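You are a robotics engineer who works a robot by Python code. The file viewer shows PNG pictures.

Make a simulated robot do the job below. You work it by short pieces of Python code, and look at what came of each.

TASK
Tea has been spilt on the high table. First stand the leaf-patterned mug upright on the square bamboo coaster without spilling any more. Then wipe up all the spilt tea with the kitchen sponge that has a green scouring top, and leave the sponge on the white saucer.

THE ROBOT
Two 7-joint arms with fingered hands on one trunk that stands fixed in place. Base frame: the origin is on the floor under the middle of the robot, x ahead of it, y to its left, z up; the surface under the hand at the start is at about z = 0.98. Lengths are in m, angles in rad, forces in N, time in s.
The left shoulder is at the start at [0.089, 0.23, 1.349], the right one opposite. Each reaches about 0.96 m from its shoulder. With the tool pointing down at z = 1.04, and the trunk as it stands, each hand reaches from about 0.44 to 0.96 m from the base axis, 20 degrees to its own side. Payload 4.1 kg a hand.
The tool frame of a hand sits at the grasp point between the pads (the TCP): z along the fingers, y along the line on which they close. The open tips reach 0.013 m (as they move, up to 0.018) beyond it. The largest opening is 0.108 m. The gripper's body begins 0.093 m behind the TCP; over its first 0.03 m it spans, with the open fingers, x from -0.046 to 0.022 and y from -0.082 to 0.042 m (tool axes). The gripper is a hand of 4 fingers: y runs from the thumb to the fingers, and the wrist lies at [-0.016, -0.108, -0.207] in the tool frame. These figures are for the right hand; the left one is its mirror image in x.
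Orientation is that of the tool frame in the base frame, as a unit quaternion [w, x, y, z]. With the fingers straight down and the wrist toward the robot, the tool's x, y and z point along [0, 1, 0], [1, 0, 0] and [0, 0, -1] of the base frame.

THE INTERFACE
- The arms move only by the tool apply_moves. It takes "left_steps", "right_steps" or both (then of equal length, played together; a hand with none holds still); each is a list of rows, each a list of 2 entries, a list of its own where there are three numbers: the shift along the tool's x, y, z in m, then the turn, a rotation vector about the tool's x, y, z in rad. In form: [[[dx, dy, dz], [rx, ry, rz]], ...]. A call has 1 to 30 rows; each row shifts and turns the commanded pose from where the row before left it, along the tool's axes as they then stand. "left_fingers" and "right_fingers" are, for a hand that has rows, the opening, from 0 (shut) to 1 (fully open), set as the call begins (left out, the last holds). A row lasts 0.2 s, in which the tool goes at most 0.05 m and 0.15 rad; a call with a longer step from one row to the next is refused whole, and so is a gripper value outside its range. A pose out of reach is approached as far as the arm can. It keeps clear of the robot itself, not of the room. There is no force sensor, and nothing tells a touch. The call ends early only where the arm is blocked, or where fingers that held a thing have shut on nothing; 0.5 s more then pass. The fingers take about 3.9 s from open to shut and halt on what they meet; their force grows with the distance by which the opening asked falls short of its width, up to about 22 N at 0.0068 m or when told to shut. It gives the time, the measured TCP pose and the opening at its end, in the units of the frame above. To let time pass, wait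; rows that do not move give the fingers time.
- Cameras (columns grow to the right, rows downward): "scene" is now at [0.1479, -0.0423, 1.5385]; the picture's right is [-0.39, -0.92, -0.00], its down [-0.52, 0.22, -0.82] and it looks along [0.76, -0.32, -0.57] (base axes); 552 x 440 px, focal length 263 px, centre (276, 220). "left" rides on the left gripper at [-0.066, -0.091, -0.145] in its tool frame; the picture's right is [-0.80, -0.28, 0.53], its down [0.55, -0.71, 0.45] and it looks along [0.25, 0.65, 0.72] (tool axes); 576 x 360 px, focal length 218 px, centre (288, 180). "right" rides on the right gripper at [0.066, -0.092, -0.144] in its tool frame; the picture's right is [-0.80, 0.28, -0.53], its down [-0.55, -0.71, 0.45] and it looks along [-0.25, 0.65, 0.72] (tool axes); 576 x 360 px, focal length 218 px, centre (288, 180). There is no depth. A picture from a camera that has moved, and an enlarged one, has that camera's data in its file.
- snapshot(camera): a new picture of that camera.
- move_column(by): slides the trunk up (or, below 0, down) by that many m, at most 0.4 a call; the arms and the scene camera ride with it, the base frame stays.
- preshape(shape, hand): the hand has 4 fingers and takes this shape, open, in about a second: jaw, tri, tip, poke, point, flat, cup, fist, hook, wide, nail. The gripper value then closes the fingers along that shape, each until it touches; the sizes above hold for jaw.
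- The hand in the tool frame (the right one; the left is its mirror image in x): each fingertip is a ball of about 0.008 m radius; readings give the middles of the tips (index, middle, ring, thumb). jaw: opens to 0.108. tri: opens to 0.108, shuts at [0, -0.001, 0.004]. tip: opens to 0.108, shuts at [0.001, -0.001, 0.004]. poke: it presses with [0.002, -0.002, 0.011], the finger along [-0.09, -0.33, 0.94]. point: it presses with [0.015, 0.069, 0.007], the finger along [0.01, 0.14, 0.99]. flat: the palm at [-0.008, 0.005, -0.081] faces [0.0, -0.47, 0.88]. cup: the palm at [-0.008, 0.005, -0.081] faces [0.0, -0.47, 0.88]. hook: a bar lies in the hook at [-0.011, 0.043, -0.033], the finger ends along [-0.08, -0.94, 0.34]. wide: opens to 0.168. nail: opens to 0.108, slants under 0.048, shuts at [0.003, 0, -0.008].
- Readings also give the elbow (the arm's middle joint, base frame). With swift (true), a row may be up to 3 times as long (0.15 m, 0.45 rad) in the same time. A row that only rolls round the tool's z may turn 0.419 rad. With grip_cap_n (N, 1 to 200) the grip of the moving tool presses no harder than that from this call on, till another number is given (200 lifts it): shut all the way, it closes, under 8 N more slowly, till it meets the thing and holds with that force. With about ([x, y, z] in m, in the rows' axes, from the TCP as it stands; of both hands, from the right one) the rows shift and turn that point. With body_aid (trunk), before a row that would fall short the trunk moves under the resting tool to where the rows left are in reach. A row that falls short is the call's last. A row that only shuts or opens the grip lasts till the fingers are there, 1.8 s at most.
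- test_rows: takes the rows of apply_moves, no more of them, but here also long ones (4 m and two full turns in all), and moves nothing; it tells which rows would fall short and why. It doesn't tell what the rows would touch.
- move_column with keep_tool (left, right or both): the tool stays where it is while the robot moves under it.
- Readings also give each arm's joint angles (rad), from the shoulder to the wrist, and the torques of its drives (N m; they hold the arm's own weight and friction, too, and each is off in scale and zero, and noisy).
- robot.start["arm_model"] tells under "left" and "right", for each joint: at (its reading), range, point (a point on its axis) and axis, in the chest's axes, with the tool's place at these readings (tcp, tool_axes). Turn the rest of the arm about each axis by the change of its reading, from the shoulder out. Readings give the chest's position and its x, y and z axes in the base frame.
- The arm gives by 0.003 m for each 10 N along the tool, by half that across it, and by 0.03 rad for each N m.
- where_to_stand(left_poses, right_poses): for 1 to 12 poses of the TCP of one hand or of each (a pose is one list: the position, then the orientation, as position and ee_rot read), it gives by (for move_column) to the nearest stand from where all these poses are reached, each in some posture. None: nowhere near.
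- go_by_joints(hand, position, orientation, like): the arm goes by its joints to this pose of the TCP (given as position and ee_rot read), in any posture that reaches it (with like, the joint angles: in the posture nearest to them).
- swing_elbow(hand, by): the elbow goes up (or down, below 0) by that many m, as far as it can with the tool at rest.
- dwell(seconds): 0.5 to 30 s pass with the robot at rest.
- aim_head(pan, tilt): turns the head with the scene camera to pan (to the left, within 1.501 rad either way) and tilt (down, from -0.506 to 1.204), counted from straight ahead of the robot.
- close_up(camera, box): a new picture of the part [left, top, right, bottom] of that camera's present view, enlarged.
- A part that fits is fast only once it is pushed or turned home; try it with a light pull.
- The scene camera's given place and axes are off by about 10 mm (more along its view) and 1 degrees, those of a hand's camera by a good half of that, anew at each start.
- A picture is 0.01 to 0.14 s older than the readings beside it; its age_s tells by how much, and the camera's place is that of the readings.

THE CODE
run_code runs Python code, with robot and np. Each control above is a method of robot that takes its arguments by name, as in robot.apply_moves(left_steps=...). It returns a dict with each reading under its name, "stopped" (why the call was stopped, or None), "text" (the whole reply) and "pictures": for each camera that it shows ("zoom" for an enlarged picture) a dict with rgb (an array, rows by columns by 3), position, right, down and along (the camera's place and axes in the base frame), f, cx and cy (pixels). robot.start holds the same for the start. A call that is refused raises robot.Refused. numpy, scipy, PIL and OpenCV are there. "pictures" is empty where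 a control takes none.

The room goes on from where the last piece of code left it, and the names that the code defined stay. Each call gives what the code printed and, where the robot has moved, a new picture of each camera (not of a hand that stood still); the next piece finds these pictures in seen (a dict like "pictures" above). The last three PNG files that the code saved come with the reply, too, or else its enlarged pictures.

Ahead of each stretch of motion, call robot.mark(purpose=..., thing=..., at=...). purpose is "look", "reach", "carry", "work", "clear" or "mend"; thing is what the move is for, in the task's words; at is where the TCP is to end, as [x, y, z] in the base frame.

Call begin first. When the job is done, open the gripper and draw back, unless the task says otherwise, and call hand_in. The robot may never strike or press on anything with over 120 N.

Request:
begin()

```text
The code runs in /workdir/runs/start0.
clock: 0.0
left_position: [0.5534, -0.0573, 1.2589]
left_ee_rot: [-0.001, 0.706, 0.708, 0.0]
left_finger_gap: 0.108
left_shape: jaw
left_fingertips: [[-0.0084, 0.0607, 0.0047], [0.0097, 0.0607, 0.0036], [0.0274, 0.0619, 0.0004], [0.007, -0.0608, 0.0022]]
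left_joint angles: [2.051, 0.703, -1.588, 2.149, 1.333, -1.354, 1.936]
left_joint torques: [18.5, 6.67, 7.48, -4.13, -1.66, -0.32, 0.1]
left_elbow: [0.4137, 0.2945, 1.5478]
right_position: [0.4713, -0.4688, 1.3268]
right_ee_rot: [0.0, 0.707, 0.707, 0.0]
right_finger_gap: 0.1078
right_shape: jaw
right_fingertips: [[0.0093, 0.0605, 0.0038], [-0.01, 0.0619, 0.0039], [-0.0279, 0.0624, 0.0008], [-0.0067, -0.0608, 0.0017]]
right_joint angles: [0.178, 1.611, 0.475, 1.834, -1.566, 1.567, -2.817]
right_joint torques: [9.63, 19.92, 7.25, -0.71, 0.52, -0.68, 0.03]
right_elbow: [0.1152, -0.6192, 1.3538]
trunk travel left (down, up): [-0.826, 0.114]
chest position: [0.0041, -0.0029, 1.3194]
chest axes: [[1.0, 0.0002, -0.0033], [-0.0002, 1.0, 0.0021], [0.0033, -0.0021, 1.0]]
head pan, tilt: [-0.398, 0.602]
at 0 s; pictures: scene, right, left
```

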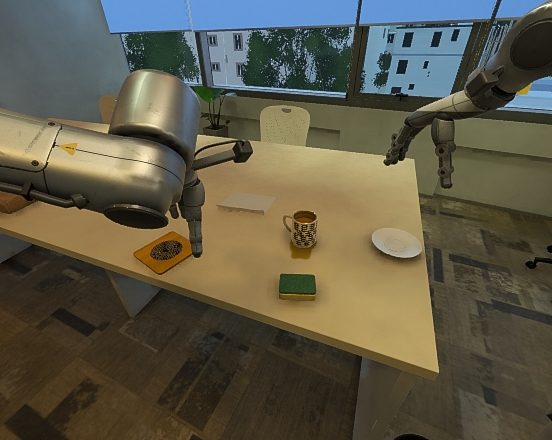

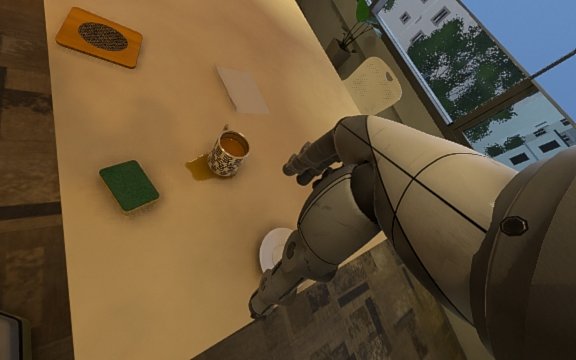

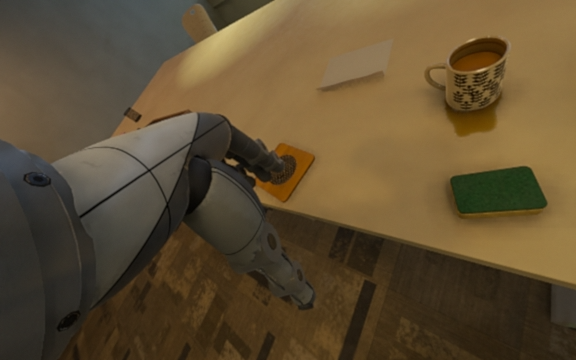

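```python
from PIL import Image
import json
S=robot.start
print(S.keys())
for k,p in S['pictures'].items():
    print(k,{a:(np.round(b,4).tolist() if a!='rgb' else b.shape) for a,b in p.items() if not isinstance(b,str)})
print(S['arm_model'])
def save(p,n): Image.fromarray(np.asarray(p['rgb']).astype(np.uint8)).save(n)
z1=robot.close_up(camera='scene',box=[260,190,350,270])['pictures']['zoom'];save(z1,'a.png')
z2=robot.close_up(camera='right',box=[170,110,270,195])['pictures']['zoom'];save(z2,'b.png')
z3=robot.close_up(camera='left',box=[410,25,530,145])['pictures']['zoom'];save(z3,'c.png')
print({a:(np.round(b,4).tolist() if a!='rgb' else b.shape) for a,b in z1.items() if not isinstance(b,str)})
```

```text
dict_keys(['stopped', 'text', 'clock', 'left_position', 'left_ee_rot', 'left_finger_gap', 'left_shape', 'left_fingertips', 'left_joint angles', 'left_joint torques', 'left_elbow', 'right_position', 'right_ee_rot', 'right_finger_gap', 'right_shape', 'right_fingertips', 'right_joint angles', 'right_joint torques', 'right_elbow', 'trunk travel left (down, up)', 'chest position', 'chest axes', 'head pan, tilt', 'pictures', 'arm_model'])
scene {'position': [0.1479, -0.0423, 1.5385], 'right': [-0.3873, -0.9219, -0.0007], 'down': [-0.5247, 0.221, -0.8221], 'along': [0.7581, -0.3181, -0.5694], 'f': 262.9, 'cx': 276.0, 'cy': 220.0, 'age_s': 0.015, 'rgb': (440, 552, 3)}
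right {'position': [0.3809, -0.4026, 1.471], 'right': [0.2833, -0.7981, 0.5319], 'down': [-0.7055, -0.549, -0.4482], 'along': [0.6497, -0.2482, -0.7185], 'f': 217.9, 'cx': 288.0, 'cy': 180.0, 'age_s': 0.014, 'rgb': (360, 576, 3)}
left {'position': [0.4619, -0.1238, 1.4059], 'right': [-0.284, -0.7967, -0.5335], 'down': [-0.7069, 0.5498, -0.445], 'along': [0.6478, 0.2507, -0.7194], 'f': 217.9, 'cx': 288.0, 'cy': 180.0, 'age_s': 0.039, 'rgb': (360, 576, 3)}
{'left': {'at': [2.05129, 0.70372, -1.58738, 2.14867, 1.33361, -1.35438, 1.93487], 'range': [[-1.15192, 2.96706], [-0.40143, 2.56563], [-2.56563, 2.56563], [0.03491, 2.51327], [-2.86234, 2.86234], [-2.00713, 2.00713], [-3.00197, 3.00197]], 'point': [[0.0657, 0.1684, 0.0002], [0.0849, 0.2327, 0.0305], [0.1784, 0.2615, 0.0907], [0.4077, 0.2994, 0.2278], [0.4199, 0.1935, 0.1998], [0.4356, -0.0348, 0.152], [0.4689, -0.0349, 0.1082]], 'axis': [[0.001, -0.956, -0.2935], [-0.465, -0.2603, 0.8462], [-0.8138, -0.2507, -0.5243], [0.4592, 0.2757, -0.8445], [0.1461, 0.9143, 0.3779], [-0.7439, 0.3533, -0.5673], [-0.6056, 0.0026, 0.7957]], 'slides': [False, False, False, False, False, False, False], 'tcp': [0.5448, -0.0517, -0.0544], 'tool_axes': [[-0.0007, 1.0, -0.0038], [1.0, 0.0007, 0.0048], [0.0048, -0.0038, -1.0]]}, 'right': {'at': [0.17733, 1.61059, 0.4749, 1.83399, -1.56521, 1.56643, -2.81661], 'range': [[-1.15192, 2.96706], [-0.40143, 2.56563], [-2.56563, 2.56563], [0.03491, 2.51327], [-2.86234, 2.86234], [-2.00713, 2.00713], [-3.00197, 3.00197]], 'point': [[0.0657, -0.1629, 0.0009], [0.0695, -0.2364, 0.0014], [0.0747, -0.351, 0.0066], [0.112, -0.6164, 0.0379], [0.1997, -0.6124, 0.1045], [0.353, -0.4786, 0.2196], [0.3863, -0.4787, 0.1759]], 'axis': [[-0.001, -0.9547, 0.2975], [-0.9838, -0.0525, -0.1717], [0.0452, -0.9979, 0.0459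], [-0.6044, 0.0093, 0.7967], [0.7563, 0.3212, 0.57], [-0.254, 0.947, -0.1967], [0.6062, -0.0026, -0.7953]], 'slides': [False, False, False, False, False, False, False], 'tcp': [0.4623, -0.463, 0.0132], 'tool_axes': [[0.0, 1.0, -0.0033], [1.0, 0.0001, 0.0055], [0.0055, -0.0033, -1.0]]}}
{'position': [0.1479, -0.0423, 1.5385], 'right': [-0.3873, -0.9219, -0.0007], 'down': [-0.5247, 0.221, -0.8221], 'along': [0.7581, -0.3181, -0.5694], 'f': 1445.9, 'cx': 116.5, 'cy': 165.0, 'age_s': 0.015, 'rgb': (440, 552, 3)}
at 0 s; pictures: a.png, b.png, c.png
```

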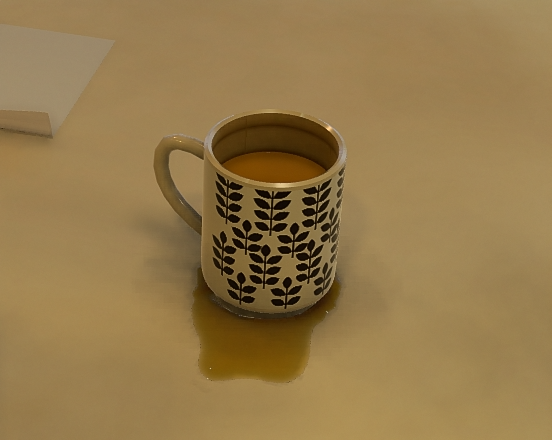

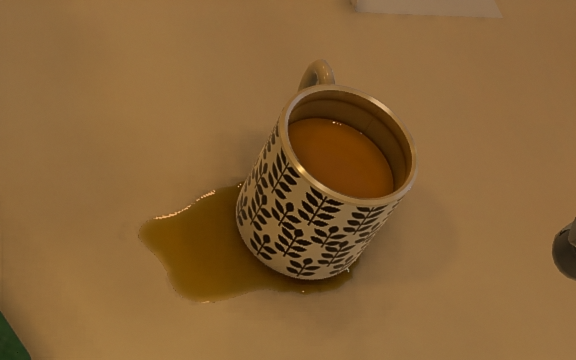

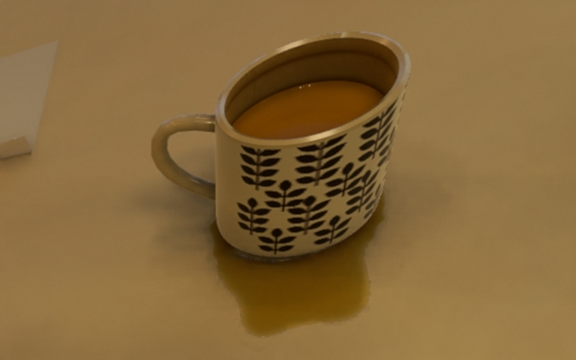

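```python
Z={'m_s':z1,'m_r':z2,'m_l':z3}
def cu(cam,box,n=None):
    z=robot.close_up(camera=cam,box=box)['pictures']['zoom']
    if n: save(z,n)
    return z
Z['c_s']=cu('scene',[120,215,210,287],'a.png')
Z['c_r']=cu('right',[45,0,155,75],'b.png')
Z['all_s']=cu('scene',[0,130,140,250],'c.png')
```

```text
at 0 s; pictures: a.png, b.png, c.png
```

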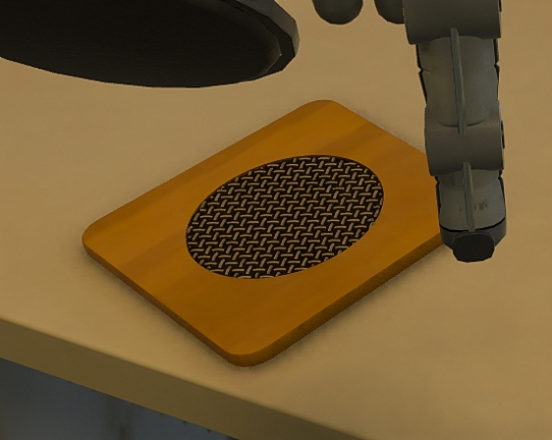

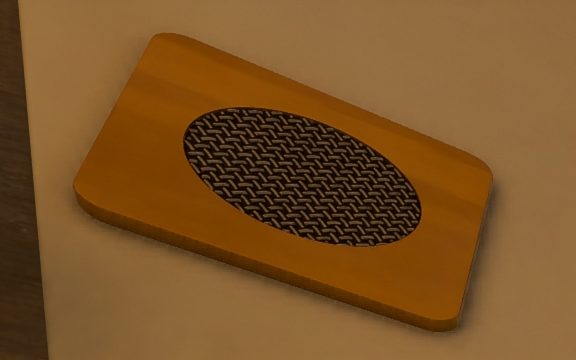

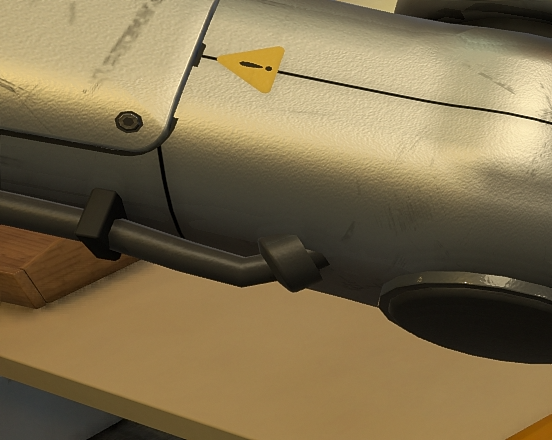

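```python
Z['s_s']=cu('scene',[260,255,340,319],'a.png')
Z['s_r']=cu('right',[80,150,184,220],'b.png')
Z['s_l']=cu('left',[440,150,560,230],'c.png')
```

```text
at 0 s; pictures: a.png, b.png, c.png
```

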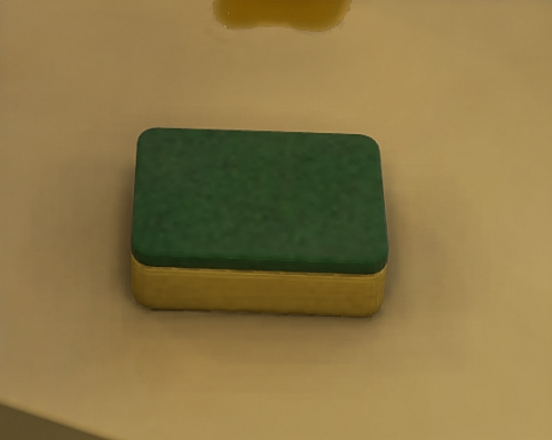

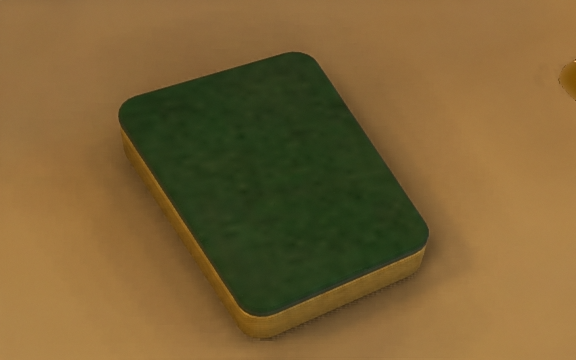

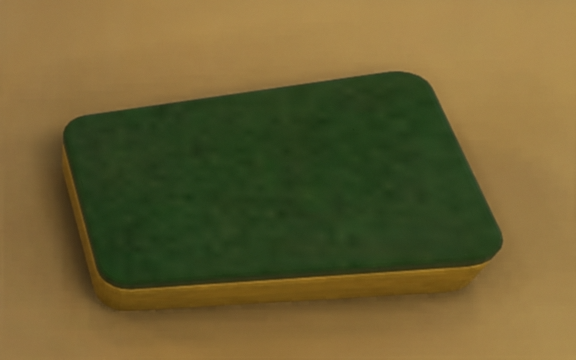

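```python
Z['p_s']=cu('scene',[355,208,443,278],'a.png')
Z['p_r']=cu('right',[235,210,339,280],'b.png')
Z['n_s']=cu('scene',[200,170,290,242],'c.png')
```

```text
at 0 s; pictures: a.png, b.png, c.png
```

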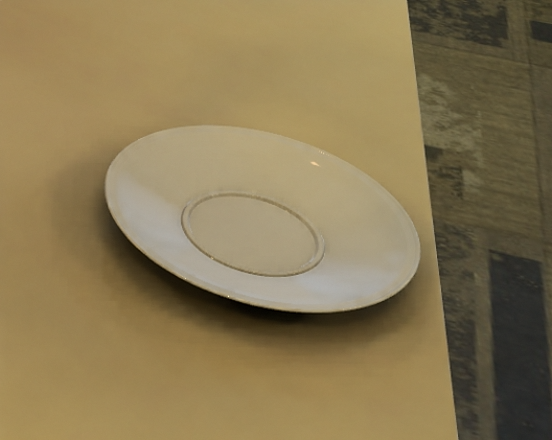

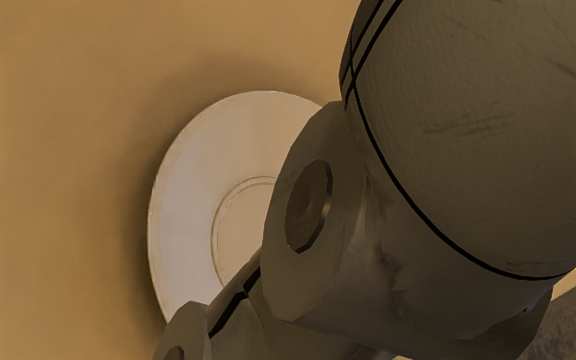

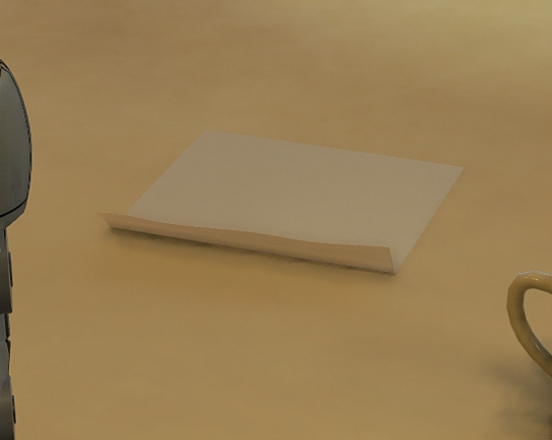

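```python
import cv2
from scipy.optimize import least_squares
from scipy.spatial.transform import Rotation as Rot
np.set_printoptions(precision=4,suppress=True,linewidth=150)
A=np.array
def ray(p,u,v):
    d=A(p['along'])+A(p['right'])*(u-p['cx'])/p['f']+A(p['down'])*(v-p['cy'])/p['f']
    return A(p['position']),d/np.linalg.norm(d)
def onz(p,u,v,z):
    o,d=ray(p,u,v);return o+d*(z-o[2])/d[2]
def proj(p,X):
    X=A(X)-A(p['position']);w=X@A(p['along'])
    return np.stack([p['cx']+p['f']*(X@A(p['right']))/w,p['cy']+p['f']*(X@A(p['down']))/w],-1)
def tri(*obs):
    M=np.zeros((3,3));b=np.zeros(3);R=[]
    for p,u,v in obs:
        o,d=ray(p,u,v);P=np.eye(3)-np.outer(d,d);M+=P;b+=P@o;R.append((o,P))
    X=np.linalg.solve(M,b)
    return X,A([np.linalg.norm(P@(X-o)) for o,P in R])
# sponge top corners (virtual)
sp={'FL':((138,126),(305,46),(60,121)),'FR':((378,135),(434,243),(421,66)),'NR':((390,263),(251,323),(511,256)),'NL':((130,254),(112,101),(103,291))}
for k,(a,b,c) in sp.items():
    print(k,tri((Z['s_s'],*a),(Z['s_r'],*b),(Z['s_l'],*c)),tri((Z['s_r'],*b),(Z['s_l'],*c)))
print('puddle corners')
print(tri((Z['m_s'],207,379),(Z['m_r'],139,230),(Z['m_l'],254,335)))
print(tri((Z['m_s'],297,381),(Z['m_r'],190,300),(Z['m_l'],360,313)))
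print('paper',tri((Z['m_s'],53,137),(Z['m_r'],357,12),(Z['m_l'],31,153)),tri((Z['m_s'],115,40),(Z['m_r'],503,18),(Z['m_l'],57,41)))
print('coaster ctr',tri((Z['c_s'],286,215),(Z['c_r'],302,176)))
print('rim',tri((Z['m_s'],275,147),(Z['m_r'],348,144),(Z['m_l'],313,88)))
```

```text
FL (array([ 0.6123, -0.2455,  1.0138]), array([0.0037, 0.0049, 0.0074])) (array([ 0.613 , -0.2444,  1.0161]), array([0.006, 0.006]))
FR (array([ 0.5708, -0.3293,  1.013 ]), array([0.004 , 0.0062, 0.0082])) (array([ 0.5722, -0.3276,  1.0132]), array([0.0069, 0.0069]))
NR (array([ 0.5149, -0.3018,  1.0118]), array([0.0045, 0.0061, 0.0081])) (array([ 0.5164, -0.2998,  1.0113]), array([0.0068, 0.0068]))
NL (array([ 0.557 , -0.2173,  1.0115]), array([0.0044, 0.0044, 0.0067])) (array([ 0.5582, -0.2157,  1.0131]), array([0.0052, 0.0052]))
puddle corners
(array([ 0.6806, -0.3166,  0.983 ]), array([0.0046, 0.005 , 0.0083]))
(array([ 0.6596, -0.3615,  0.982 ]), array([0.0046, 0.0046, 0.0073]))
paper (array([ 0.9388, -0.3264,  0.9843]), array([0.0028, 0.0046, 0.0073])) (array([ 1.0416, -0.4175,  0.9861]), array([0.0021, 0.0055, 0.007 ]))
coaster ctr (array([0.8618, 0.0332, 0.9879]), array([0.0007, 0.0007]))
rim (array([ 0.7324, -0.3831,  1.0865]), array([0.0007, 0.0048, 0.0054]))
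at 0 s; pictures: none, as the robot has not moved
```

```python
def Rq(q): return Rot.from_quat([q[1],q[2],q[3],q[0]]).as_matrix()
def qR(R):
    q=Rot.from_matrix(R).as_quat();return [q[3],q[0],q[1],q[2]]
def tips(r,h): return A(r[h+'_position'])+A(r[h+'_fingertips'])@Rq(r[h+'_ee_rot']).T
def draw(p,n,pts=(),balls=(),lines=(),sc=2):
    im=cv2.resize(np.asarray(p['rgb']).astype(np.uint8),None,fx=sc,fy=sc,interpolation=cv2.INTER_CUBIC)
    for X in pts:
        u=proj(p,X)*sc;cv2.drawMarker(im,(int(u[0]),int(u[1])),(255,0,0),cv2.MARKER_CROSS,10,1)
    for X in balls:
        u=proj(p,X)*sc;r=sc*p['f']*0.008/((A(X)-A(p['position']))@A(p['along']));cv2.circle(im,(int(u[0]),int(u[1])),int(abs(r)),(0,255,0),1)
    for L in lines:
        u=(proj(p,L)*sc).round().astype(np.int32);cv2.polylines(im,[u],False,(0,255,255),1)
    Image.fromarray(im).save(n)
print(proj(S['pictures']['scene'],tips(S,'right')),proj(S['pictures']['scene'],tips(S,'left')))
Z['tr_s']=cu('scene',[372,125,466,200]);draw(Z['tr_s'],'a.png',balls=tips(S,'right'))
Z['tl_s']=cu('scene',[140,195,230,267]);draw(Z['tl_s'],'b.png',balls=tips(S,'left'))
Z['tr_r']=cu('right',[150,140,450,330]);draw(Z['tr_r'],'c.png',balls=tips(S,'right'))
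```

```text
[[389.5805 163.9654]
 [396.2823 162.3649]
 [403.0361 159.6218]
 [446.8043 186.6851]] [[196.0587 211.9773]
 [186.5762 213.456 ]
 [176.7729 213.7096]
 [198.0748 250.3183]]
at 0 s; pictures: a.png, b.png, c.png
```

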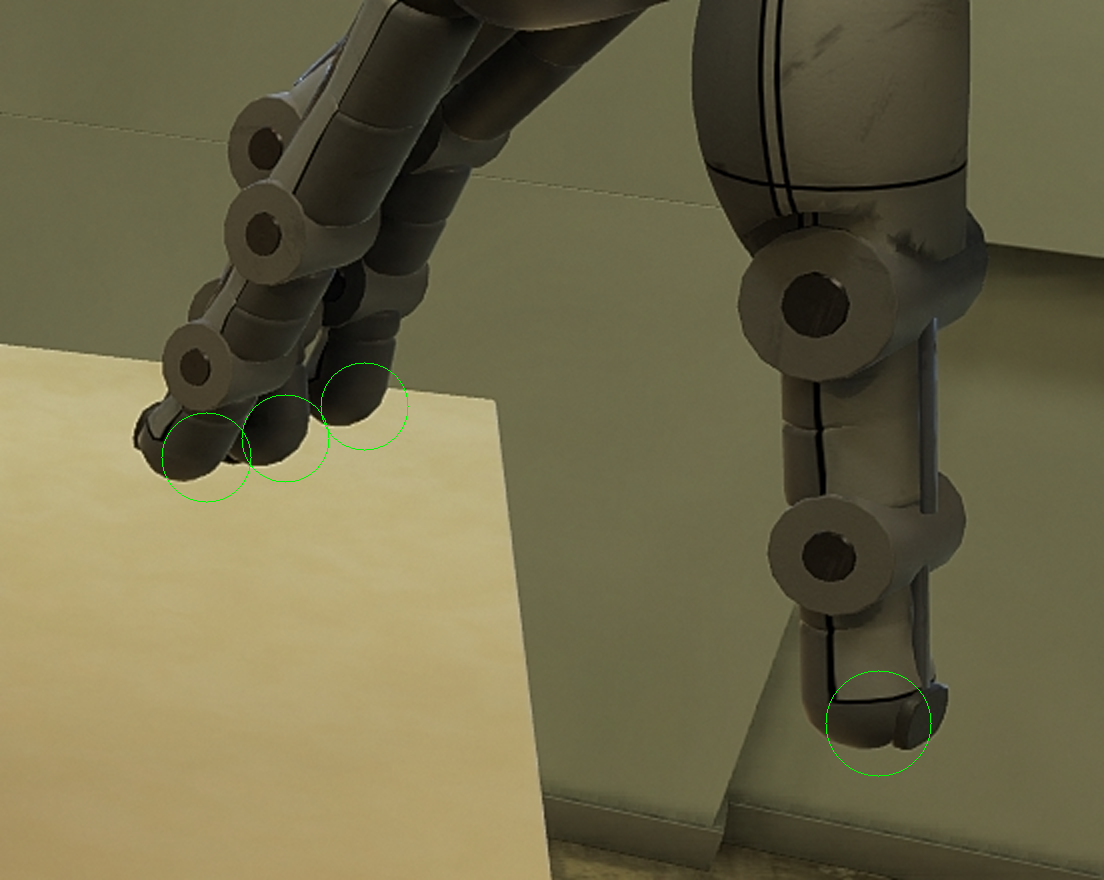

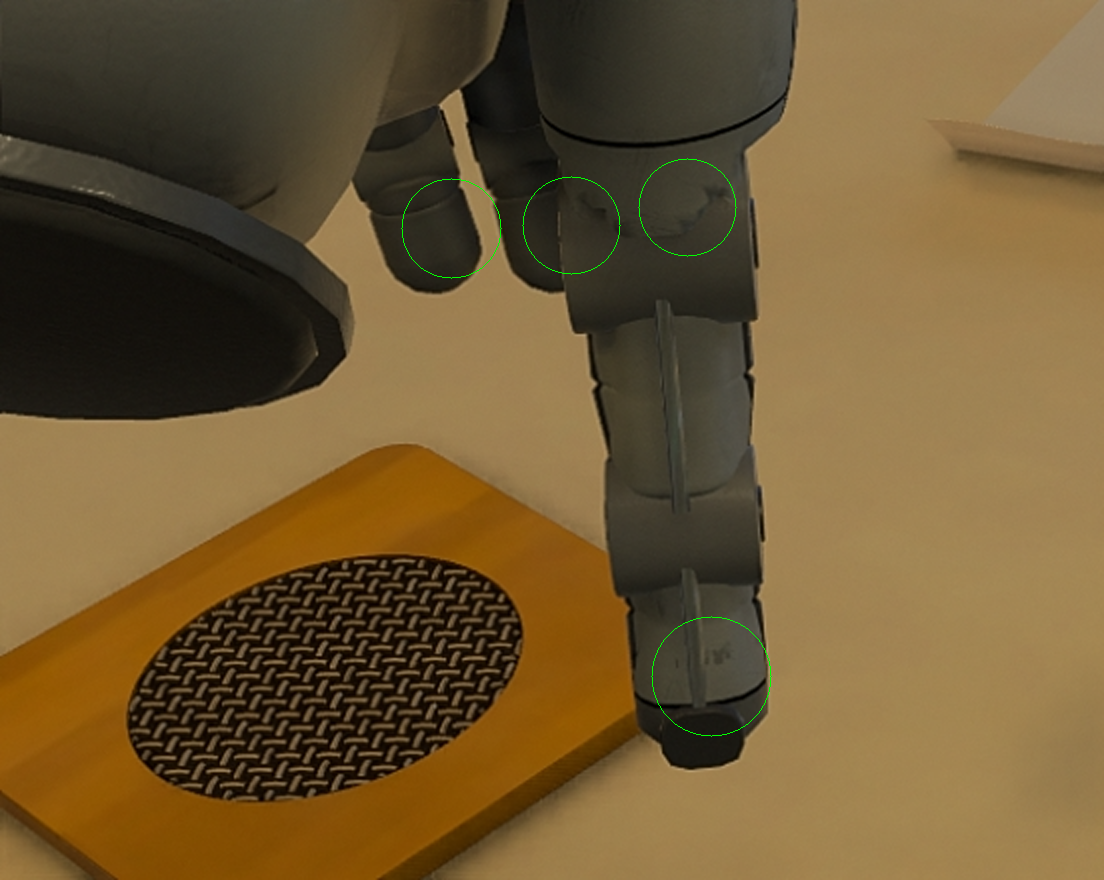

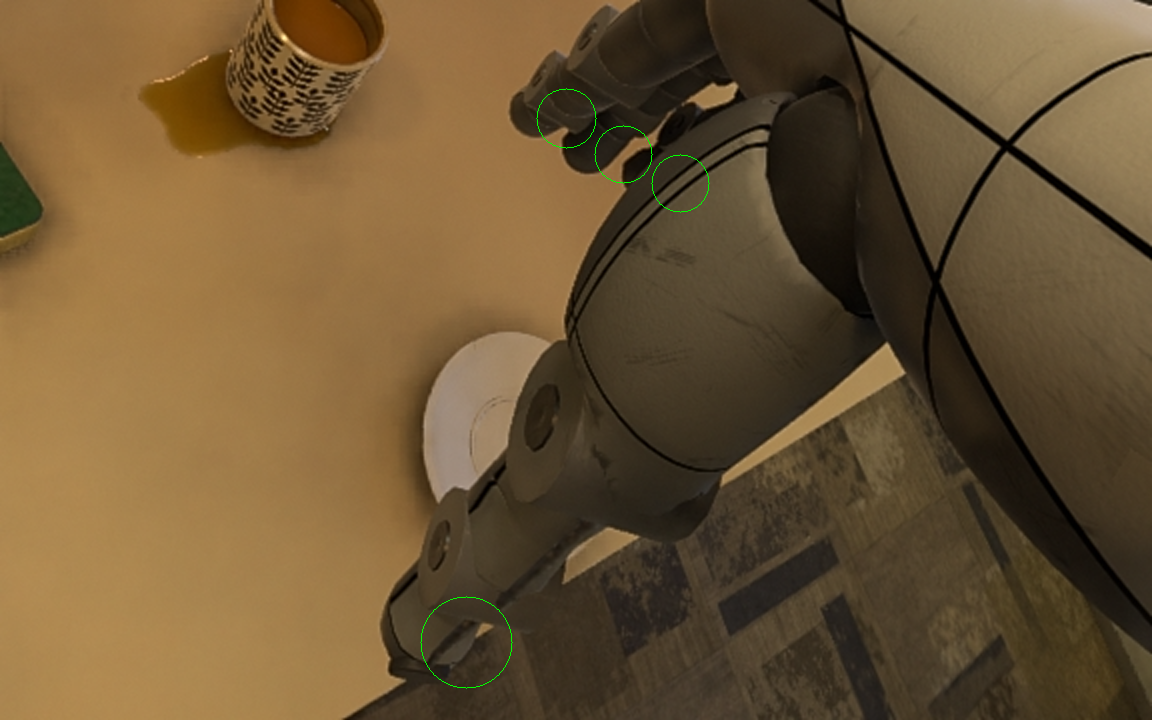

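```python
Z['tr_r1']=cu('right',[270,140,350,190]);draw(Z['tr_r1'],'a.png',balls=tips(S,'right'),sc=1)
Z['tr_r2']=cu('right',[225,280,305,330]);draw(Z['tr_r2'],'b.png',balls=tips(S,'right'),sc=1)
Z['tl_l1']=cu('left',[225,140,329,205]);draw(Z['tl_l1'],'c.png',balls=tips(S,'left'),sc=1)
```

```text
at 0 s; pictures: a.png, b.png, c.png
```

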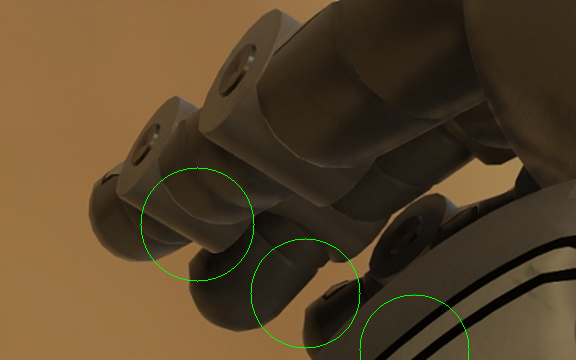

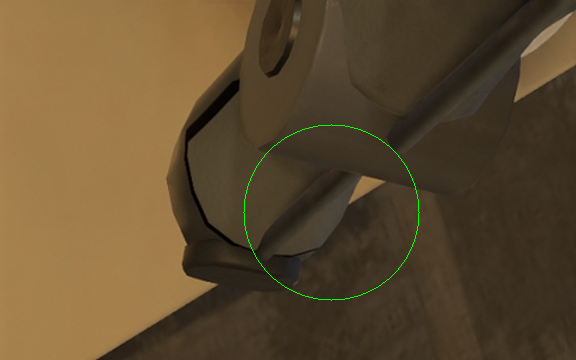

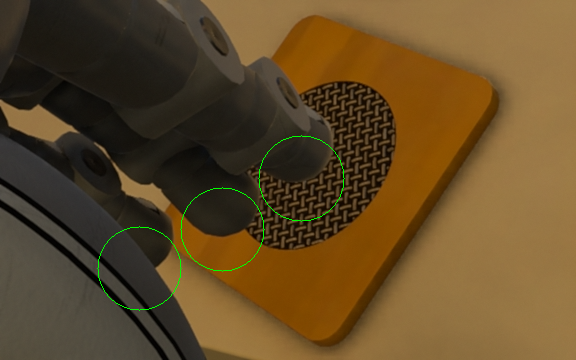

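```python
Z['tl_l2']=cu('left',[265,270,345,320]);draw(Z['tl_l2'],'a.png',balls=tips(S,'left'),sc=1)
Z['ch_s']=cu('scene',[245,90,335,162],'b.png')
Z['ch_r']=cu('right',[320,50,424,115],'c.png')
```

```text
at 0 s; pictures: a.png, b.png, c.png
```

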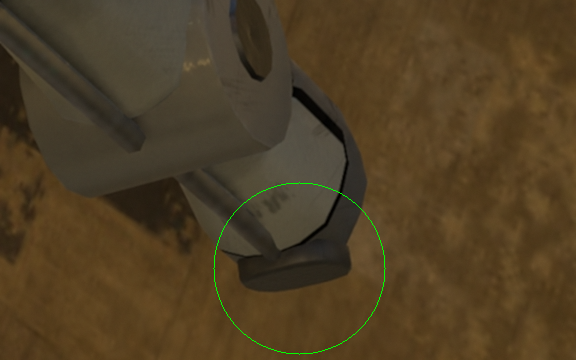

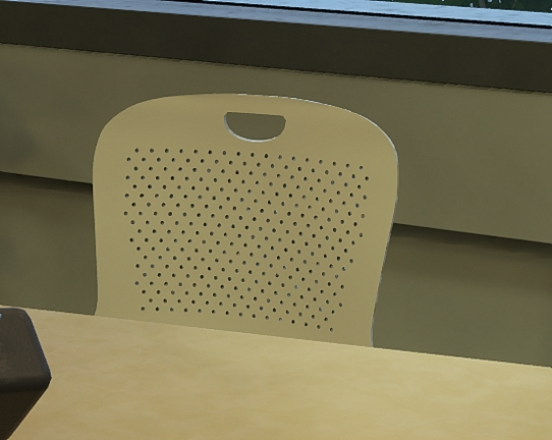

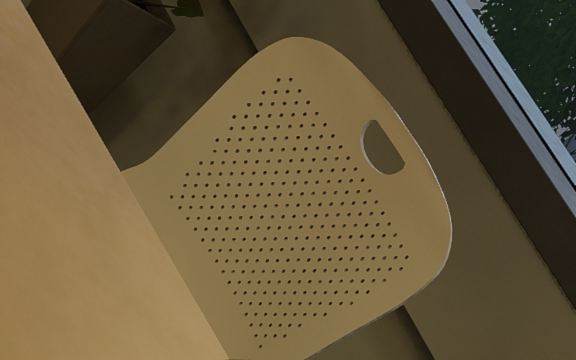

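```python
def corr(p,c):
    R=np.stack([p['right'],p['down'],p['along']],1)
    u,s,vt=np.linalg.svd(R);R=u@vt
    R2=R@Rot.from_rotvec(c[3:]).as_matrix()
    q=dict(p);q['position']=A(p['position'])+R@c[:3];q['right'],q['down'],q['along']=R2.T
    return q
tR,tL=tips(S,'right'),tips(S,'left')
known=[('tr_s',tR[0],92.5,220),('tr_s',tR[1],133,212),('tr_s',tR[2],173,192.5),('tr_s',tR[3],429,348),
('tl_s',tL[2],216.5,121.5),('tl_s',tL[1],276.5,121.5),('tl_s',tL[3],350.5,345),
('tr_r1',tR[0],143,207),('tr_r1',tR[1],244,277),('tr_r1',tR[2],357,332),('tr_r2',tR[3],258,180),
('tl_l1',tL[0],293,141),('tl_l1',tL[1],217,196),('tl_l1',tL[2],133,235),('tl_l2',tL[3],276,181)]
pts={k:[('s_s',*a),('s_r',*b),('s_l',*c)] for k,(a,b,c) in sp.items()}
pts['pap1']=[('m_s',53,137),('m_r',357,12),('m_l',31,153)]
pts['pap2']=[('m_s',115,40),('m_r',503,18),('m_l',57,41)]
pts['ch1']=[('ch_s',137,150),('ch_r',291,79)]
pts['ch2']=[('ch_s',367,179),('ch_r',403,269)]
pts['pd1']=[('m_s',207,379),('m_r',139,230),('m_l',254,335)]
circ={'rim':[('m_s',[(204,146),(275,109),(346,152),(277,189),(222,173),(330,176),(228,118),(325,122)]),
             ('m_r',[(279,125),(325,85),(418,165),(370,206),(297,172),(395,116),(330,197)]),
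             ('m_l',[(216,115),(355,32),(411,65),(268,147),(280,49),(350,129)])],
      'coa':[('c_s',[(186,235),(325,155),(384,195),(245,278),(230,180),(340,250)]),
             ('c_r',[(183,147),(240,107),(422,211),(362,247),(340,131),(260,220)]),
             ('tl_l1',[(397,130),(348,81),(292,250),(362,212)])],
      'sau':[('p_s',[(105,190),(205,125),(420,252),(312,313),(228,297),(140,251),(330,155),(390,194)]),
             ('p_r',[(147,235),(265,91),(180,131),(167,322),(320,104)])]}
def cam_of(k): return {'s':0,'r':1,'l':2}[k.split('_')[1][0]]
def BA(x0pts,x0c,extra=None):
    pk=list(pts);ck=list(circ)
    def unpack(x):
        C=x[:18].reshape(3,6);P=dict(zip(pk,x[18:18+3*len(pk)].reshape(-1,3)));Q=dict(zip(ck,x[18+3*len(pk):].reshape(-1,4)));return C,P,Q
    def f(x):
        C,P,Q=unpack(x);r=[]
        r+=list(C[0]/A([.007,.007,.012,.012,.012,.012]))+list(C[1]/A([.004,.004,.007,.007,.007,.007]))+list(C[2]/A([.004,.004,.007,.007,.007,.007]))
        cache={}
        def g(k):
            if k not in cache: cache[k]=corr(Z[k],C[cam_of(k)])
            return cache[k]
        for k,X,u,v in known:
            p=g(k);d=(X-p['position'])@p['along'];r+=list((proj(p,X)-[u,v])*d/p['f']/0.001)
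        for n in pk:
            for k,u,v in pts[n]: r+=list((proj(g(k),P[n])-[u,v])/3)
        for n in ck:
            for k,L in circ[n]:
                for u,v in L: r.append((np.linalg.norm(onz(g(k),u,v,Q[n][2])[:2]-Q[n][:2])-Q[n][3])/0.001)
        zs=A([P[k][2] for k in sp]);r+=list((zs-zs.mean())/0.001)
        r.append((P['pap2'][2]-P['pd1'][2])/0.002);r.append((P['pap1'][2]-P['pd1'][2])/0.002)
        return A(r)
    x0=np.concatenate([np.zeros(18)]+[tri(*[(Z[k],u,v) for k,u,v in pts[n]])[0] for n in pk]+[x0c[n] for n in ck])
    s=least_squares(f,x0,x_scale=0.01)
    cov=np.sqrt(np.diag(np.linalg.inv(s.jac.T@s.jac)))
    print('cost',s.cost,len(s.fun),np.abs(s.fun).max());print('sd',unpack(cov)[2])
    return unpack(s.x)
x0c={'rim':[.732,-.383,1.086,.04],'coa':[.86,.033,.988,.045],'sau':[.56,-.63,1.0,.07]}
C,P,Q=BA(None,x0c)
print(C);[print(k,v) for k,v in P.items()];print(Q)
def G(k): return corr(Z[k],C[cam_of(k)])
zc=Q['coa'][2]
cc=A([onz(G('c_r'),u,v,zc) for u,v in [(158,25),(498,163),(455,326),(68,198)]]);print(cc,np.linalg.norm(cc-np.roll(cc,1,0),axis=1),cc.mean(0))
print('handle',tri((G('m_s'),163,147),(G('m_l'),161,135),(G('m_r'),320,66)))
```

```text
cost 20.14701815653078 154 1.7417201905373834
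sd {'rim': array([0.002 , 0.0011, 0.0018, 0.0003]), 'coa': array([0.0038, 0.0018, 0.0033, 0.0004]), 'sau': array([0.0019, 0.0019, 0.0022, 0.0005])}
[[-0.0009  0.0023  0.0017  0.0044  0.005   0.0139]
 [ 0.0062  0.0019 -0.0022 -0.0009  0.0083  0.0021]
 [ 0.0008  0.0046 -0.0066 -0.0057  0.0053 -0.0033]]
FL [ 0.6135 -0.2498  1.0088]
FR [ 0.571  -0.3343  1.0086]
NR [ 0.5139 -0.3056  1.0085]
NL [ 0.5566 -0.2208  1.0085]
pap1 [ 0.9496 -0.335   0.9759]
pap2 [ 1.0573 -0.4296  0.976 ]
ch1 [ 2.1745 -0.8416  1.0504]
ch2 [ 1.9696 -1.0665  1.036 ]
pd1 [ 0.6837 -0.3228  0.9761]
{'rim': array([ 0.7408, -0.3928,  1.078 ,  0.0403]), 'coa': array([0.8773, 0.0292, 0.9835, 0.0488]), 'sau': array([ 0.5972, -0.6494,  0.9991,  0.0748])}
[[ 0.9053  0.1313  0.9835]
 [ 0.9819  0.0004  0.9835]
 [ 0.8482 -0.0732  0.9835]
 [ 0.7735  0.056   0.9835]] [0.1518 0.1516 0.1526 0.1492] [0.8772 0.0286 0.9835]
handle (array([ 0.8002, -0.3506,  1.0539]), array([0.0004, 0.0006, 0.0005]))
at 0 s; pictures: none, as the robot has not moved
```

```python
from scipy.spatial.transform import Slerp
from scipy.interpolate import CubicSpline
R0=Rq(S['right_ee_rot']);p0=A(S['right_position'])
for n,a,k,b in [('iDIP',(97.5,183),'tr_r1',(146,139)),('iPIP',(131,117),'tr_r1',(237,69)),('tIP',(414,278),'tr_r',(220,272.5)),('tMCP',(407.5,152.5),'tr_r',(270.5,208.5))]:
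    X,e=tri((G('tr_s'),*a),(G(k),*b));print(n,R0.T@(X-p0),e)
# tea level
for z in (1.045,1.05,1.055,1.06):
    print(z,[round(np.linalg.norm(onz(G(k),u,v,z)[:2]-Q['rim'][:2]),4) for k,u,v in [('m_s',272,152),('m_r',335,122),('m_l',303,85)]])
def ori(phi,th):
    phi,th=np.radians([phi,th]);y=A([np.cos(phi),np.sin(phi),0]);zh=A([-np.sin(phi),np.cos(phi),0])
    z=zh*np.sin(th)+A([0,0,-np.cos(th)]);return np.stack([np.cross(y,z),y,z],1)
cmd={h:(A(S[h+'_position']),Rq(S[h+'_ee_rot'])) for h in('left','right')}
def rows_of(start,poses):
    p,R=start;out=[]
    for p2,R2 in poses:
        out.append([(R.T@(p2-p)).tolist(),Rot.from_matrix(R.T@R2).as_rotvec().tolist()]);p,R=p2,R2
    return out
def ease(t,a=0.3):
    # trapezoid speed with smooth ramps
    tt=np.linspace(0,1,1001);v=np.minimum(1,np.minimum(tt,1-tt)/a);v=np.sin(v*np.pi/2);s=np.cumsum(v);s=(s-s[0])/(s[-1]-s[0]);return np.interp(t,tt,s)
def poly(P,r):
    P=[A(p,float) for p in P];out=[P[0]]
    for i in range(1,len(P)-1):
        a,b,c=P[i-1],P[i],P[i+1];la,lc=np.linalg.norm(a-b),np.linalg.norm(c-b)
        ra=min(r,la*(0.5 if i>1 else 0.9));rc=min(r,lc*(0.5 if i<len(P)-2 else 0.9))
        a2=b+(a-b)/la*ra;c2=b+(c-b)/lc*rc
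        for t in np.linspace(0,1,25): out.append((1-t)**2*a2+2*t*(1-t)*b+t*t*c2)
    out.append(P[-1]);out=A(out);s=np.r_[0,np.cumsum(np.linalg.norm(np.diff(out,axis=0),axis=1))];return out,s
def path(start,way,R1,n,r=0.06,rot=(0,1),a=0.3):
    X,s=poly([start[0]]+list(way),r);u=ease(np.arange(1,n+1)/n,a)
    sl=Slerp([0,1],Rot.from_matrix([start[1],R1]))
    w=ease(np.clip((u-rot[0])/(rot[1]-rot[0]),0,1),0.1)
    return [(A([np.interp(ui*s[-1],s,X[:,k]) for k in range(3)]),sl(wi).as_matrix()) for ui,wi in zip(u,w)]
def stat(rows): r=A(rows);return np.linalg.norm(r[:,0],axis=1).max().round(4),np.linalg.norm(r[:,1],axis=1).max().round(4)
TH=40
Rg=ori(-55,TH);mug=A([0.7408,-0.3928]);pg=A([*mug,1.05])
pre=pg-0.11*Rg[:,2]
for ph2 in(-55,-45,-35):
    Rc=ori(ph2,TH);pc=A([0.877,0.029,1.058])
    t=robot.test_rows(right_steps=rows_of(cmd['right'],[(pre,Rg),(pg,Rg),(pg+[0,0,.06],Rg),(pc+[0,0,.05],Rc),(pc,Rc),(pc-0.11*Rc[:,2],Rc),(A([.564,-.278,1.08]),ori(-27,0)),(A([.564,-.278,1.0]),ori(-27,0)),(A([.80,-.42,1.0]),ori(-27,0)),(A([.597,-.649,1.03]),ori(-27,0))]))
    print(ph2,t['text'])
print(robot.test_rows(left_steps=rows_of(cmd['left'],[(A([.57,.27,1.259]),cmd['left'][1])]))['text'])
Z['ce_s']=cu('scene',[140,250,190,290],'a.png')
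```

```text
iDIP [ 0.0178  0.0549 -0.0131] [0.0001 0.0001]
iPIP [ 0.0192  0.0461 -0.0386] [0.0003 0.0003]
tIP [ 0.005  -0.055  -0.0204] [0.0005 0.0005]
tMCP [ 0.0127 -0.0453 -0.0558] [0.0004 0.0004]
1.045 [np.float64(0.0445), np.float64(0.0407), np.float64(0.0437)]
1.05 [np.float64(0.0371), np.float64(0.0363), np.float64(0.0377)]
1.055 [np.float64(0.0296), np.float64(0.032), np.float64(0.0317)]
1.06 [np.float64(0.0222), np.float64(0.0279), np.float64(0.0257)]
-55 right hand would fall short: row 4, 5, 6, 7 (row 4: the arm would meet the other arm; short by 0.157 m and 0.0 rad; another posture of the arm reaches the last pose; with body_aid the robot looks for a place from which the rows are in reach)
right fingertips at the last pose, as now bent (base frame): [[0.653, -0.667, 1.027], [0.646, -0.685, 1.027], [0.638, -0.701, 1.031], [0.538, -0.626, 1.029]]
-45 right hand would fall short: row 4, 5, 6, 7 (row 4: the arm would meet the other arm; short by 0.122 m and 0.052 rad; another posture of the arm reaches the last pose; with body_aid the robot looks for a place from which the rows are in reach)
right fingertips at the last pose, as now bent (base frame): [[0.653, -0.667, 1.027], [0.646, -0.685, 1.027], [0.638, -0.701, 1.031], [0.538, -0.626, 1.029]]
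-35 right hand would fall short: row 6, 7, 8, 9 (row 6: the arm would meet the other arm; short by 0.041 m and 0.0 rad; another posture of the arm reaches the last pose; with body_aid the robot looks for a place from which the rows are in reach)
right fingertips at the last pose, as now bent (base frame): [[0.654, -0.667, 1.027], [0.646, -0.685, 1.027], [0.638, -0.701, 1.031], [0.538, -0.626, 1.029]]
every row is in reach
left fingertips at the last pose, as now bent (base frame): [[0.63, 0.263, 1.256], [0.63, 0.282, 1.256], [0.631, 0.3, 1.26], [0.508, 0.279, 1.259]]
at 0 s; pictures: scene, a.png
```

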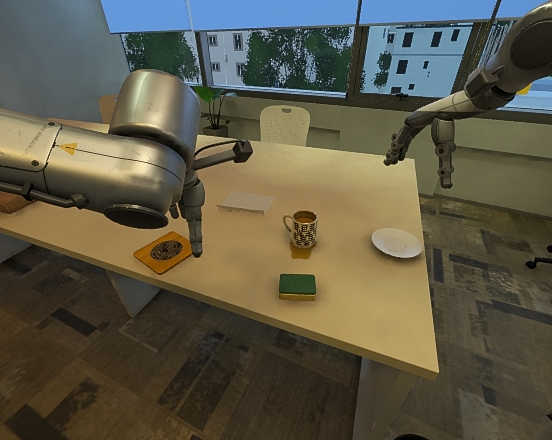

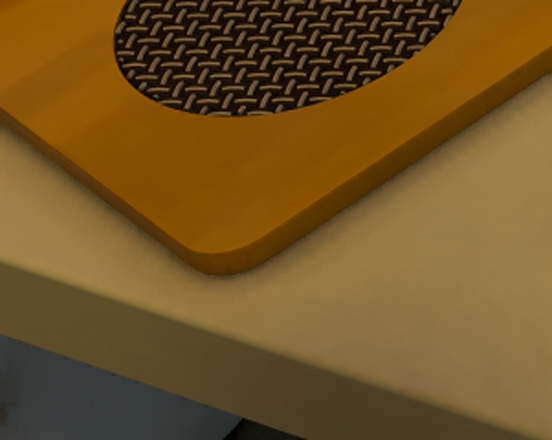

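```python
g=G('ce_s');b=onz(g,220,275,0.976)
for h in(.006,.007,.008,.009): print(h,proj(g,b+[0,0,h]))
Lp=(A([.56,.27,1.259]),cmd['left'][1])
for ph2 in(-55,-45,-35):
    Rc=ori(ph2,TH);pc=A([0.877,0.029,1.058])
    L=[(pre,Rg),(pg,Rg),(pg+[0,0,.06],Rg),(pc+[0,0,.05],Rc),(pc,Rc),(pc-0.11*Rc[:,2],Rc),(A([.564,-.278,1.08]),ori(-27,0)),(A([.564,-.278,1.0]),ori(-27,0)),(A([.80,-.42,1.0]),ori(-27,0)),(A([.597,-.649,1.03]),ori(-27,0))]
    t=robot.test_rows(right_steps=rows_of(cmd['right'],L),left_steps=rows_of(cmd['left'],[Lp]*len(L)))
    print(ph2,t['text'])
print(t.keys())
M=S['arm_model']['right']
def fk(q,M=M):
    T=np.eye(4);J=[]
    for i in range(7):
        a=A(M['axis'][i]);a=a/np.linalg.norm(a);p=A(M['point'][i]);R=Rot.from_rotvec(a*(q[i]-M['at'][i])).as_matrix()
        J.append(T[:3,:3]@p+T[:3,3]);E=np.eye(4);E[:3,:3]=R;E[:3,3]=p-R@p;T=T@E
    Cx=A(S['chest axes']).T;c=A(S['chest position'])
    return Cx@(T[:3,:3]@M['tcp']+T[:3,3])+c,Cx@T[:3,:3]@A(M['tool_axes']).T,A(J)@Cx.T+c
def ik(p,R,q0):
    lo,hi=A(M['range']).T
    def f(q):
        a,b,_=fk(q);return np.r_[(a-p)*100,Rot.from_matrix(R.T@b).as_rotvec()*30,(q-q0)*0.5]
    s=least_squares(f,np.clip(q0,lo+.01,hi-.01),bounds=(lo,hi));return s.x,np.linalg.norm(s.fun[:6])
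q=A(M['at']);st=cmd['right']
for p,R in L:
    for pp,RR in path(st,[p],R,6): q,e=ik(pp,RR,q)
    st=(p,R);print(p,q,round(e,3),fk(q)[2][3])
```

```text
0.006 [214.0768 258.8542]
0.007 [213.0845 256.1492]
0.008 [212.0907 253.4402]
0.009 [211.0953 250.7271]
-55 every row is in reach
left fingertips at the last pose, as now bent (base frame): [[0.62, 0.263, 1.256], [0.62, 0.282, 1.256], [0.621, 0.3, 1.26], [0.498, 0.279, 1.258]]
right fingertips at the last pose, as now bent (base frame): [[0.653, -0.667, 1.027], [0.646, -0.685, 1.027], [0.638, -0.701, 1.031], [0.538, -0.626, 1.029]]
-45 every row is in reach
left fingertips at the last pose, as now bent (base frame): [[0.62, 0.263, 1.256], [0.62, 0.282, 1.256], [0.621, 0.3, 1.26], [0.498, 0.279, 1.258]]
right fingertips at the last pose, as now bent (base frame): [[0.653, -0.667, 1.027], [0.646, -0.685, 1.027], [0.638, -0.701, 1.031], [0.538, -0.626, 1.029]]
-35 every row is in reach
left fingertips at the last pose, as now bent (base frame): [[0.62, 0.263, 1.256], [0.62, 0.282, 1.256], [0.621, 0.3, 1.26], [0.498, 0.279, 1.258]]
right fingertips at the last pose, as now bent (base frame): [[0.654, -0.667, 1.027], [0.646, -0.685, 1.027], [0.638, -0.701, 1.031], [0.538, -0.626, 1.029]]
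dict_keys(['stopped', 'text', 'every row is in reach', 'left fingertips at the last pose, as now bent (base frame)', 'right fingertips at the last pose, as now bent (base frame)', 'pictures'])
[ 0.6829 -0.4334  1.1343] [ 0.4041  1.0336  0.0225  1.7943 -2.4657  1.2884 -1.6619] 0.001 [ 0.2191 -0.5576  1.1597]
[ 0.7408 -0.3928  1.05  ] [ 0.4777  0.854  -0.124   1.6261 -2.6581  1.1635 -1.6521] 0.0 [ 0.2584 -0.5095  1.1163]
[ 0.7408 -0.3928  1.11  ] [ 0.5484  0.9008 -0.0965  1.6636 -2.5969  1.2734 -1.6618] 0.0 [ 0.2736 -0.5179  1.1427]
[0.877 0.029 1.108] [ 1.1427  0.2289 -0.4252  0.9776 -2.8623  1.0891 -1.695 ] 0.004 [ 0.4481 -0.2361  1.1939]
[0.877 0.029 1.058] [ 1.1089  0.2243 -0.4943  0.9217 -2.8623  0.9902 -1.6491] 0.0 [ 0.4424 -0.2365  1.18  ]
[ 0.8364 -0.0289  1.1423] [ 1.0648  0.4069 -0.4591  1.2881 -2.7458  1.2506 -1.659 ] 0.0 [ 0.4368 -0.309   1.1851]
[ 0.564 -0.278  1.08 ] [ 0.7537  1.0347 -0.5136  2.0939 -2.4094  1.814  -1.8627] 0.001 [ 0.3064 -0.5296  1.2105]
[ 0.564 -0.278  1.   ] [ 0.6388  0.9943 -0.5949  2.0587 -2.5512  1.6846 -1.8387] 0.0 [ 0.286  -0.5269  1.1727]
[ 0.8  -0.42  1.  ] [ 0.9203  0.839  -0.5474  1.0009 -2.4687  1.1665 -2.4705] 0.004 [ 0.3717 -0.4649  1.2073]
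[ 0.597 -0.649  1.03 ] [ 0.314   1.3957 -0.2767  1.3164 -1.9875  0.9597 -2.6977] 0.002 [ 0.162  -0.6091  1.263 ]
at 0 s; pictures: scene
```

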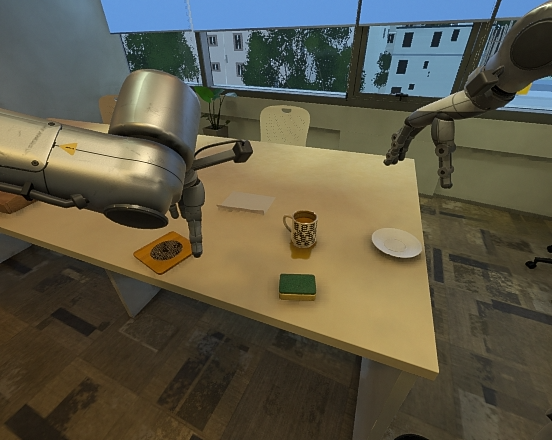

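```python
last=S
def go(right=None,left=None,**kw):
    global last
    a={}
    for h,L in(('right',right),('left',left)):
        if L is not None: a[h+'_steps']=rows_of(cmd[h],L);print(h,len(L),stat(a[h+'_steps']))
    r=robot.apply_moves(**a,**kw);last=r
    for h,L in(('right',right),('left',left)):
        if L is not None:
            cmd[h]=L[-1]
            print(h,'pos',r[h+'_position'],'err',A(r[h+'_position'])-L[-1][0],Rot.from_matrix(Rq(r[h+'_ee_rot'])@L[-1][1].T).as_rotvec())
    print('stopped',r['stopped'],'t',r['clock'],'gap',r['right_finger_gap'],'tips',r['right_fingertips'],'\nq',r['right_joint angles'],'tau',r['right_joint torques'],'elbow',r['right_elbow'],'chest',r.get('chest position'))
    return r
robot.mark(purpose='reach',thing='leaf-patterned mug',at=pg.tolist())
n=13
r=go(right=path(cmd['right'],[pre-0.06*Rg[:,2],pre],Rg,n,r=0.08),left=path(cmd['left'],[Lp[0]],Lp[1],n))
```

```text
right 13 (np.float64(0.0286), np.float64(0.1242))
left 13 (np.float64(0.0322), np.float64(0.0))
right pos [0.6817, -0.4316, 1.1342] err [-0.0012  0.0018 -0.0001] [-0.0001  0.0002  0.001 ]
left pos [0.5575, 0.2712, 1.2606] err [-0.0025  0.0012  0.0016] [ 0.0014  0.0014 -0.0028]
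stopped None t 3.9 gap 0.1078 tips [[0.0093, 0.0605, 0.0038], [-0.01, 0.0619, 0.0039], [-0.0279, 0.0624, 0.0008], [-0.0067, -0.0608, 0.0017]] 
q [0.415, 1.127, -0.063, 1.812, -2.421, 1.241, -1.571] tau [16.49, 18.29, 8.42, 3.93, 0.21, -0.69, 0.0] elbow [0.2134, -0.5751, 1.1884] chest [0.0037, -0.0016, 1.3185]
at 4 s; pictures: scene, right, left
```

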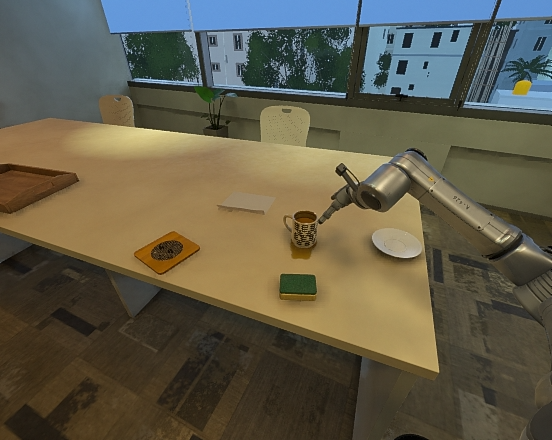

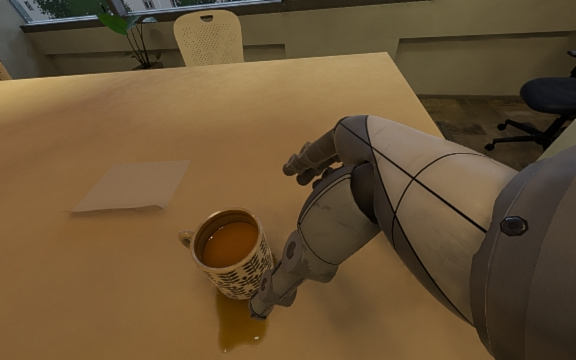

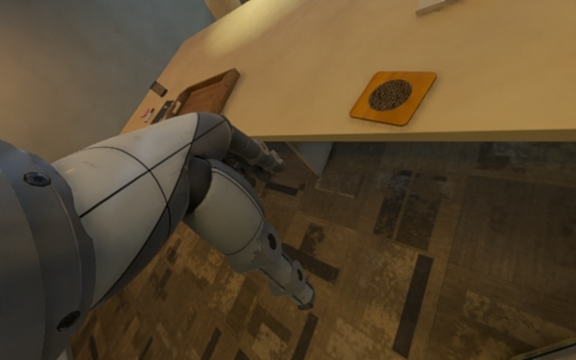

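```python
def circle(c,r=None,z=None):
    t=np.linspace(0,2*np.pi,60);r=c[3] if r is None else r;z=c[2] if z is None else z
    return np.stack([c[0]+r*np.cos(t),c[1]+r*np.sin(t),0*t+z],1)
Z['m_r2']=cu('right',[150,195,326,305]);draw(G('m_r2'),'a.png',lines=[circle(Q['rim']),circle(Q['rim'],z=.976)],sc=2)
Z['c_l2']=cu('left',[335,60,455,135]);draw(G('c_l2'),'b.png',lines=[circle(Q['coa']),cc[[0,1,2,3,0]]],sc=2)
Z['m_s2']=cu('scene',[275,185,365,257]);draw(G('m_s2'),'c.png',lines=[circle(Q['rim'])],balls=tips(last,'right'),sc=2)
r_pre=last
```

```text
at 4 s; pictures: a.png, b.png, c.png
```

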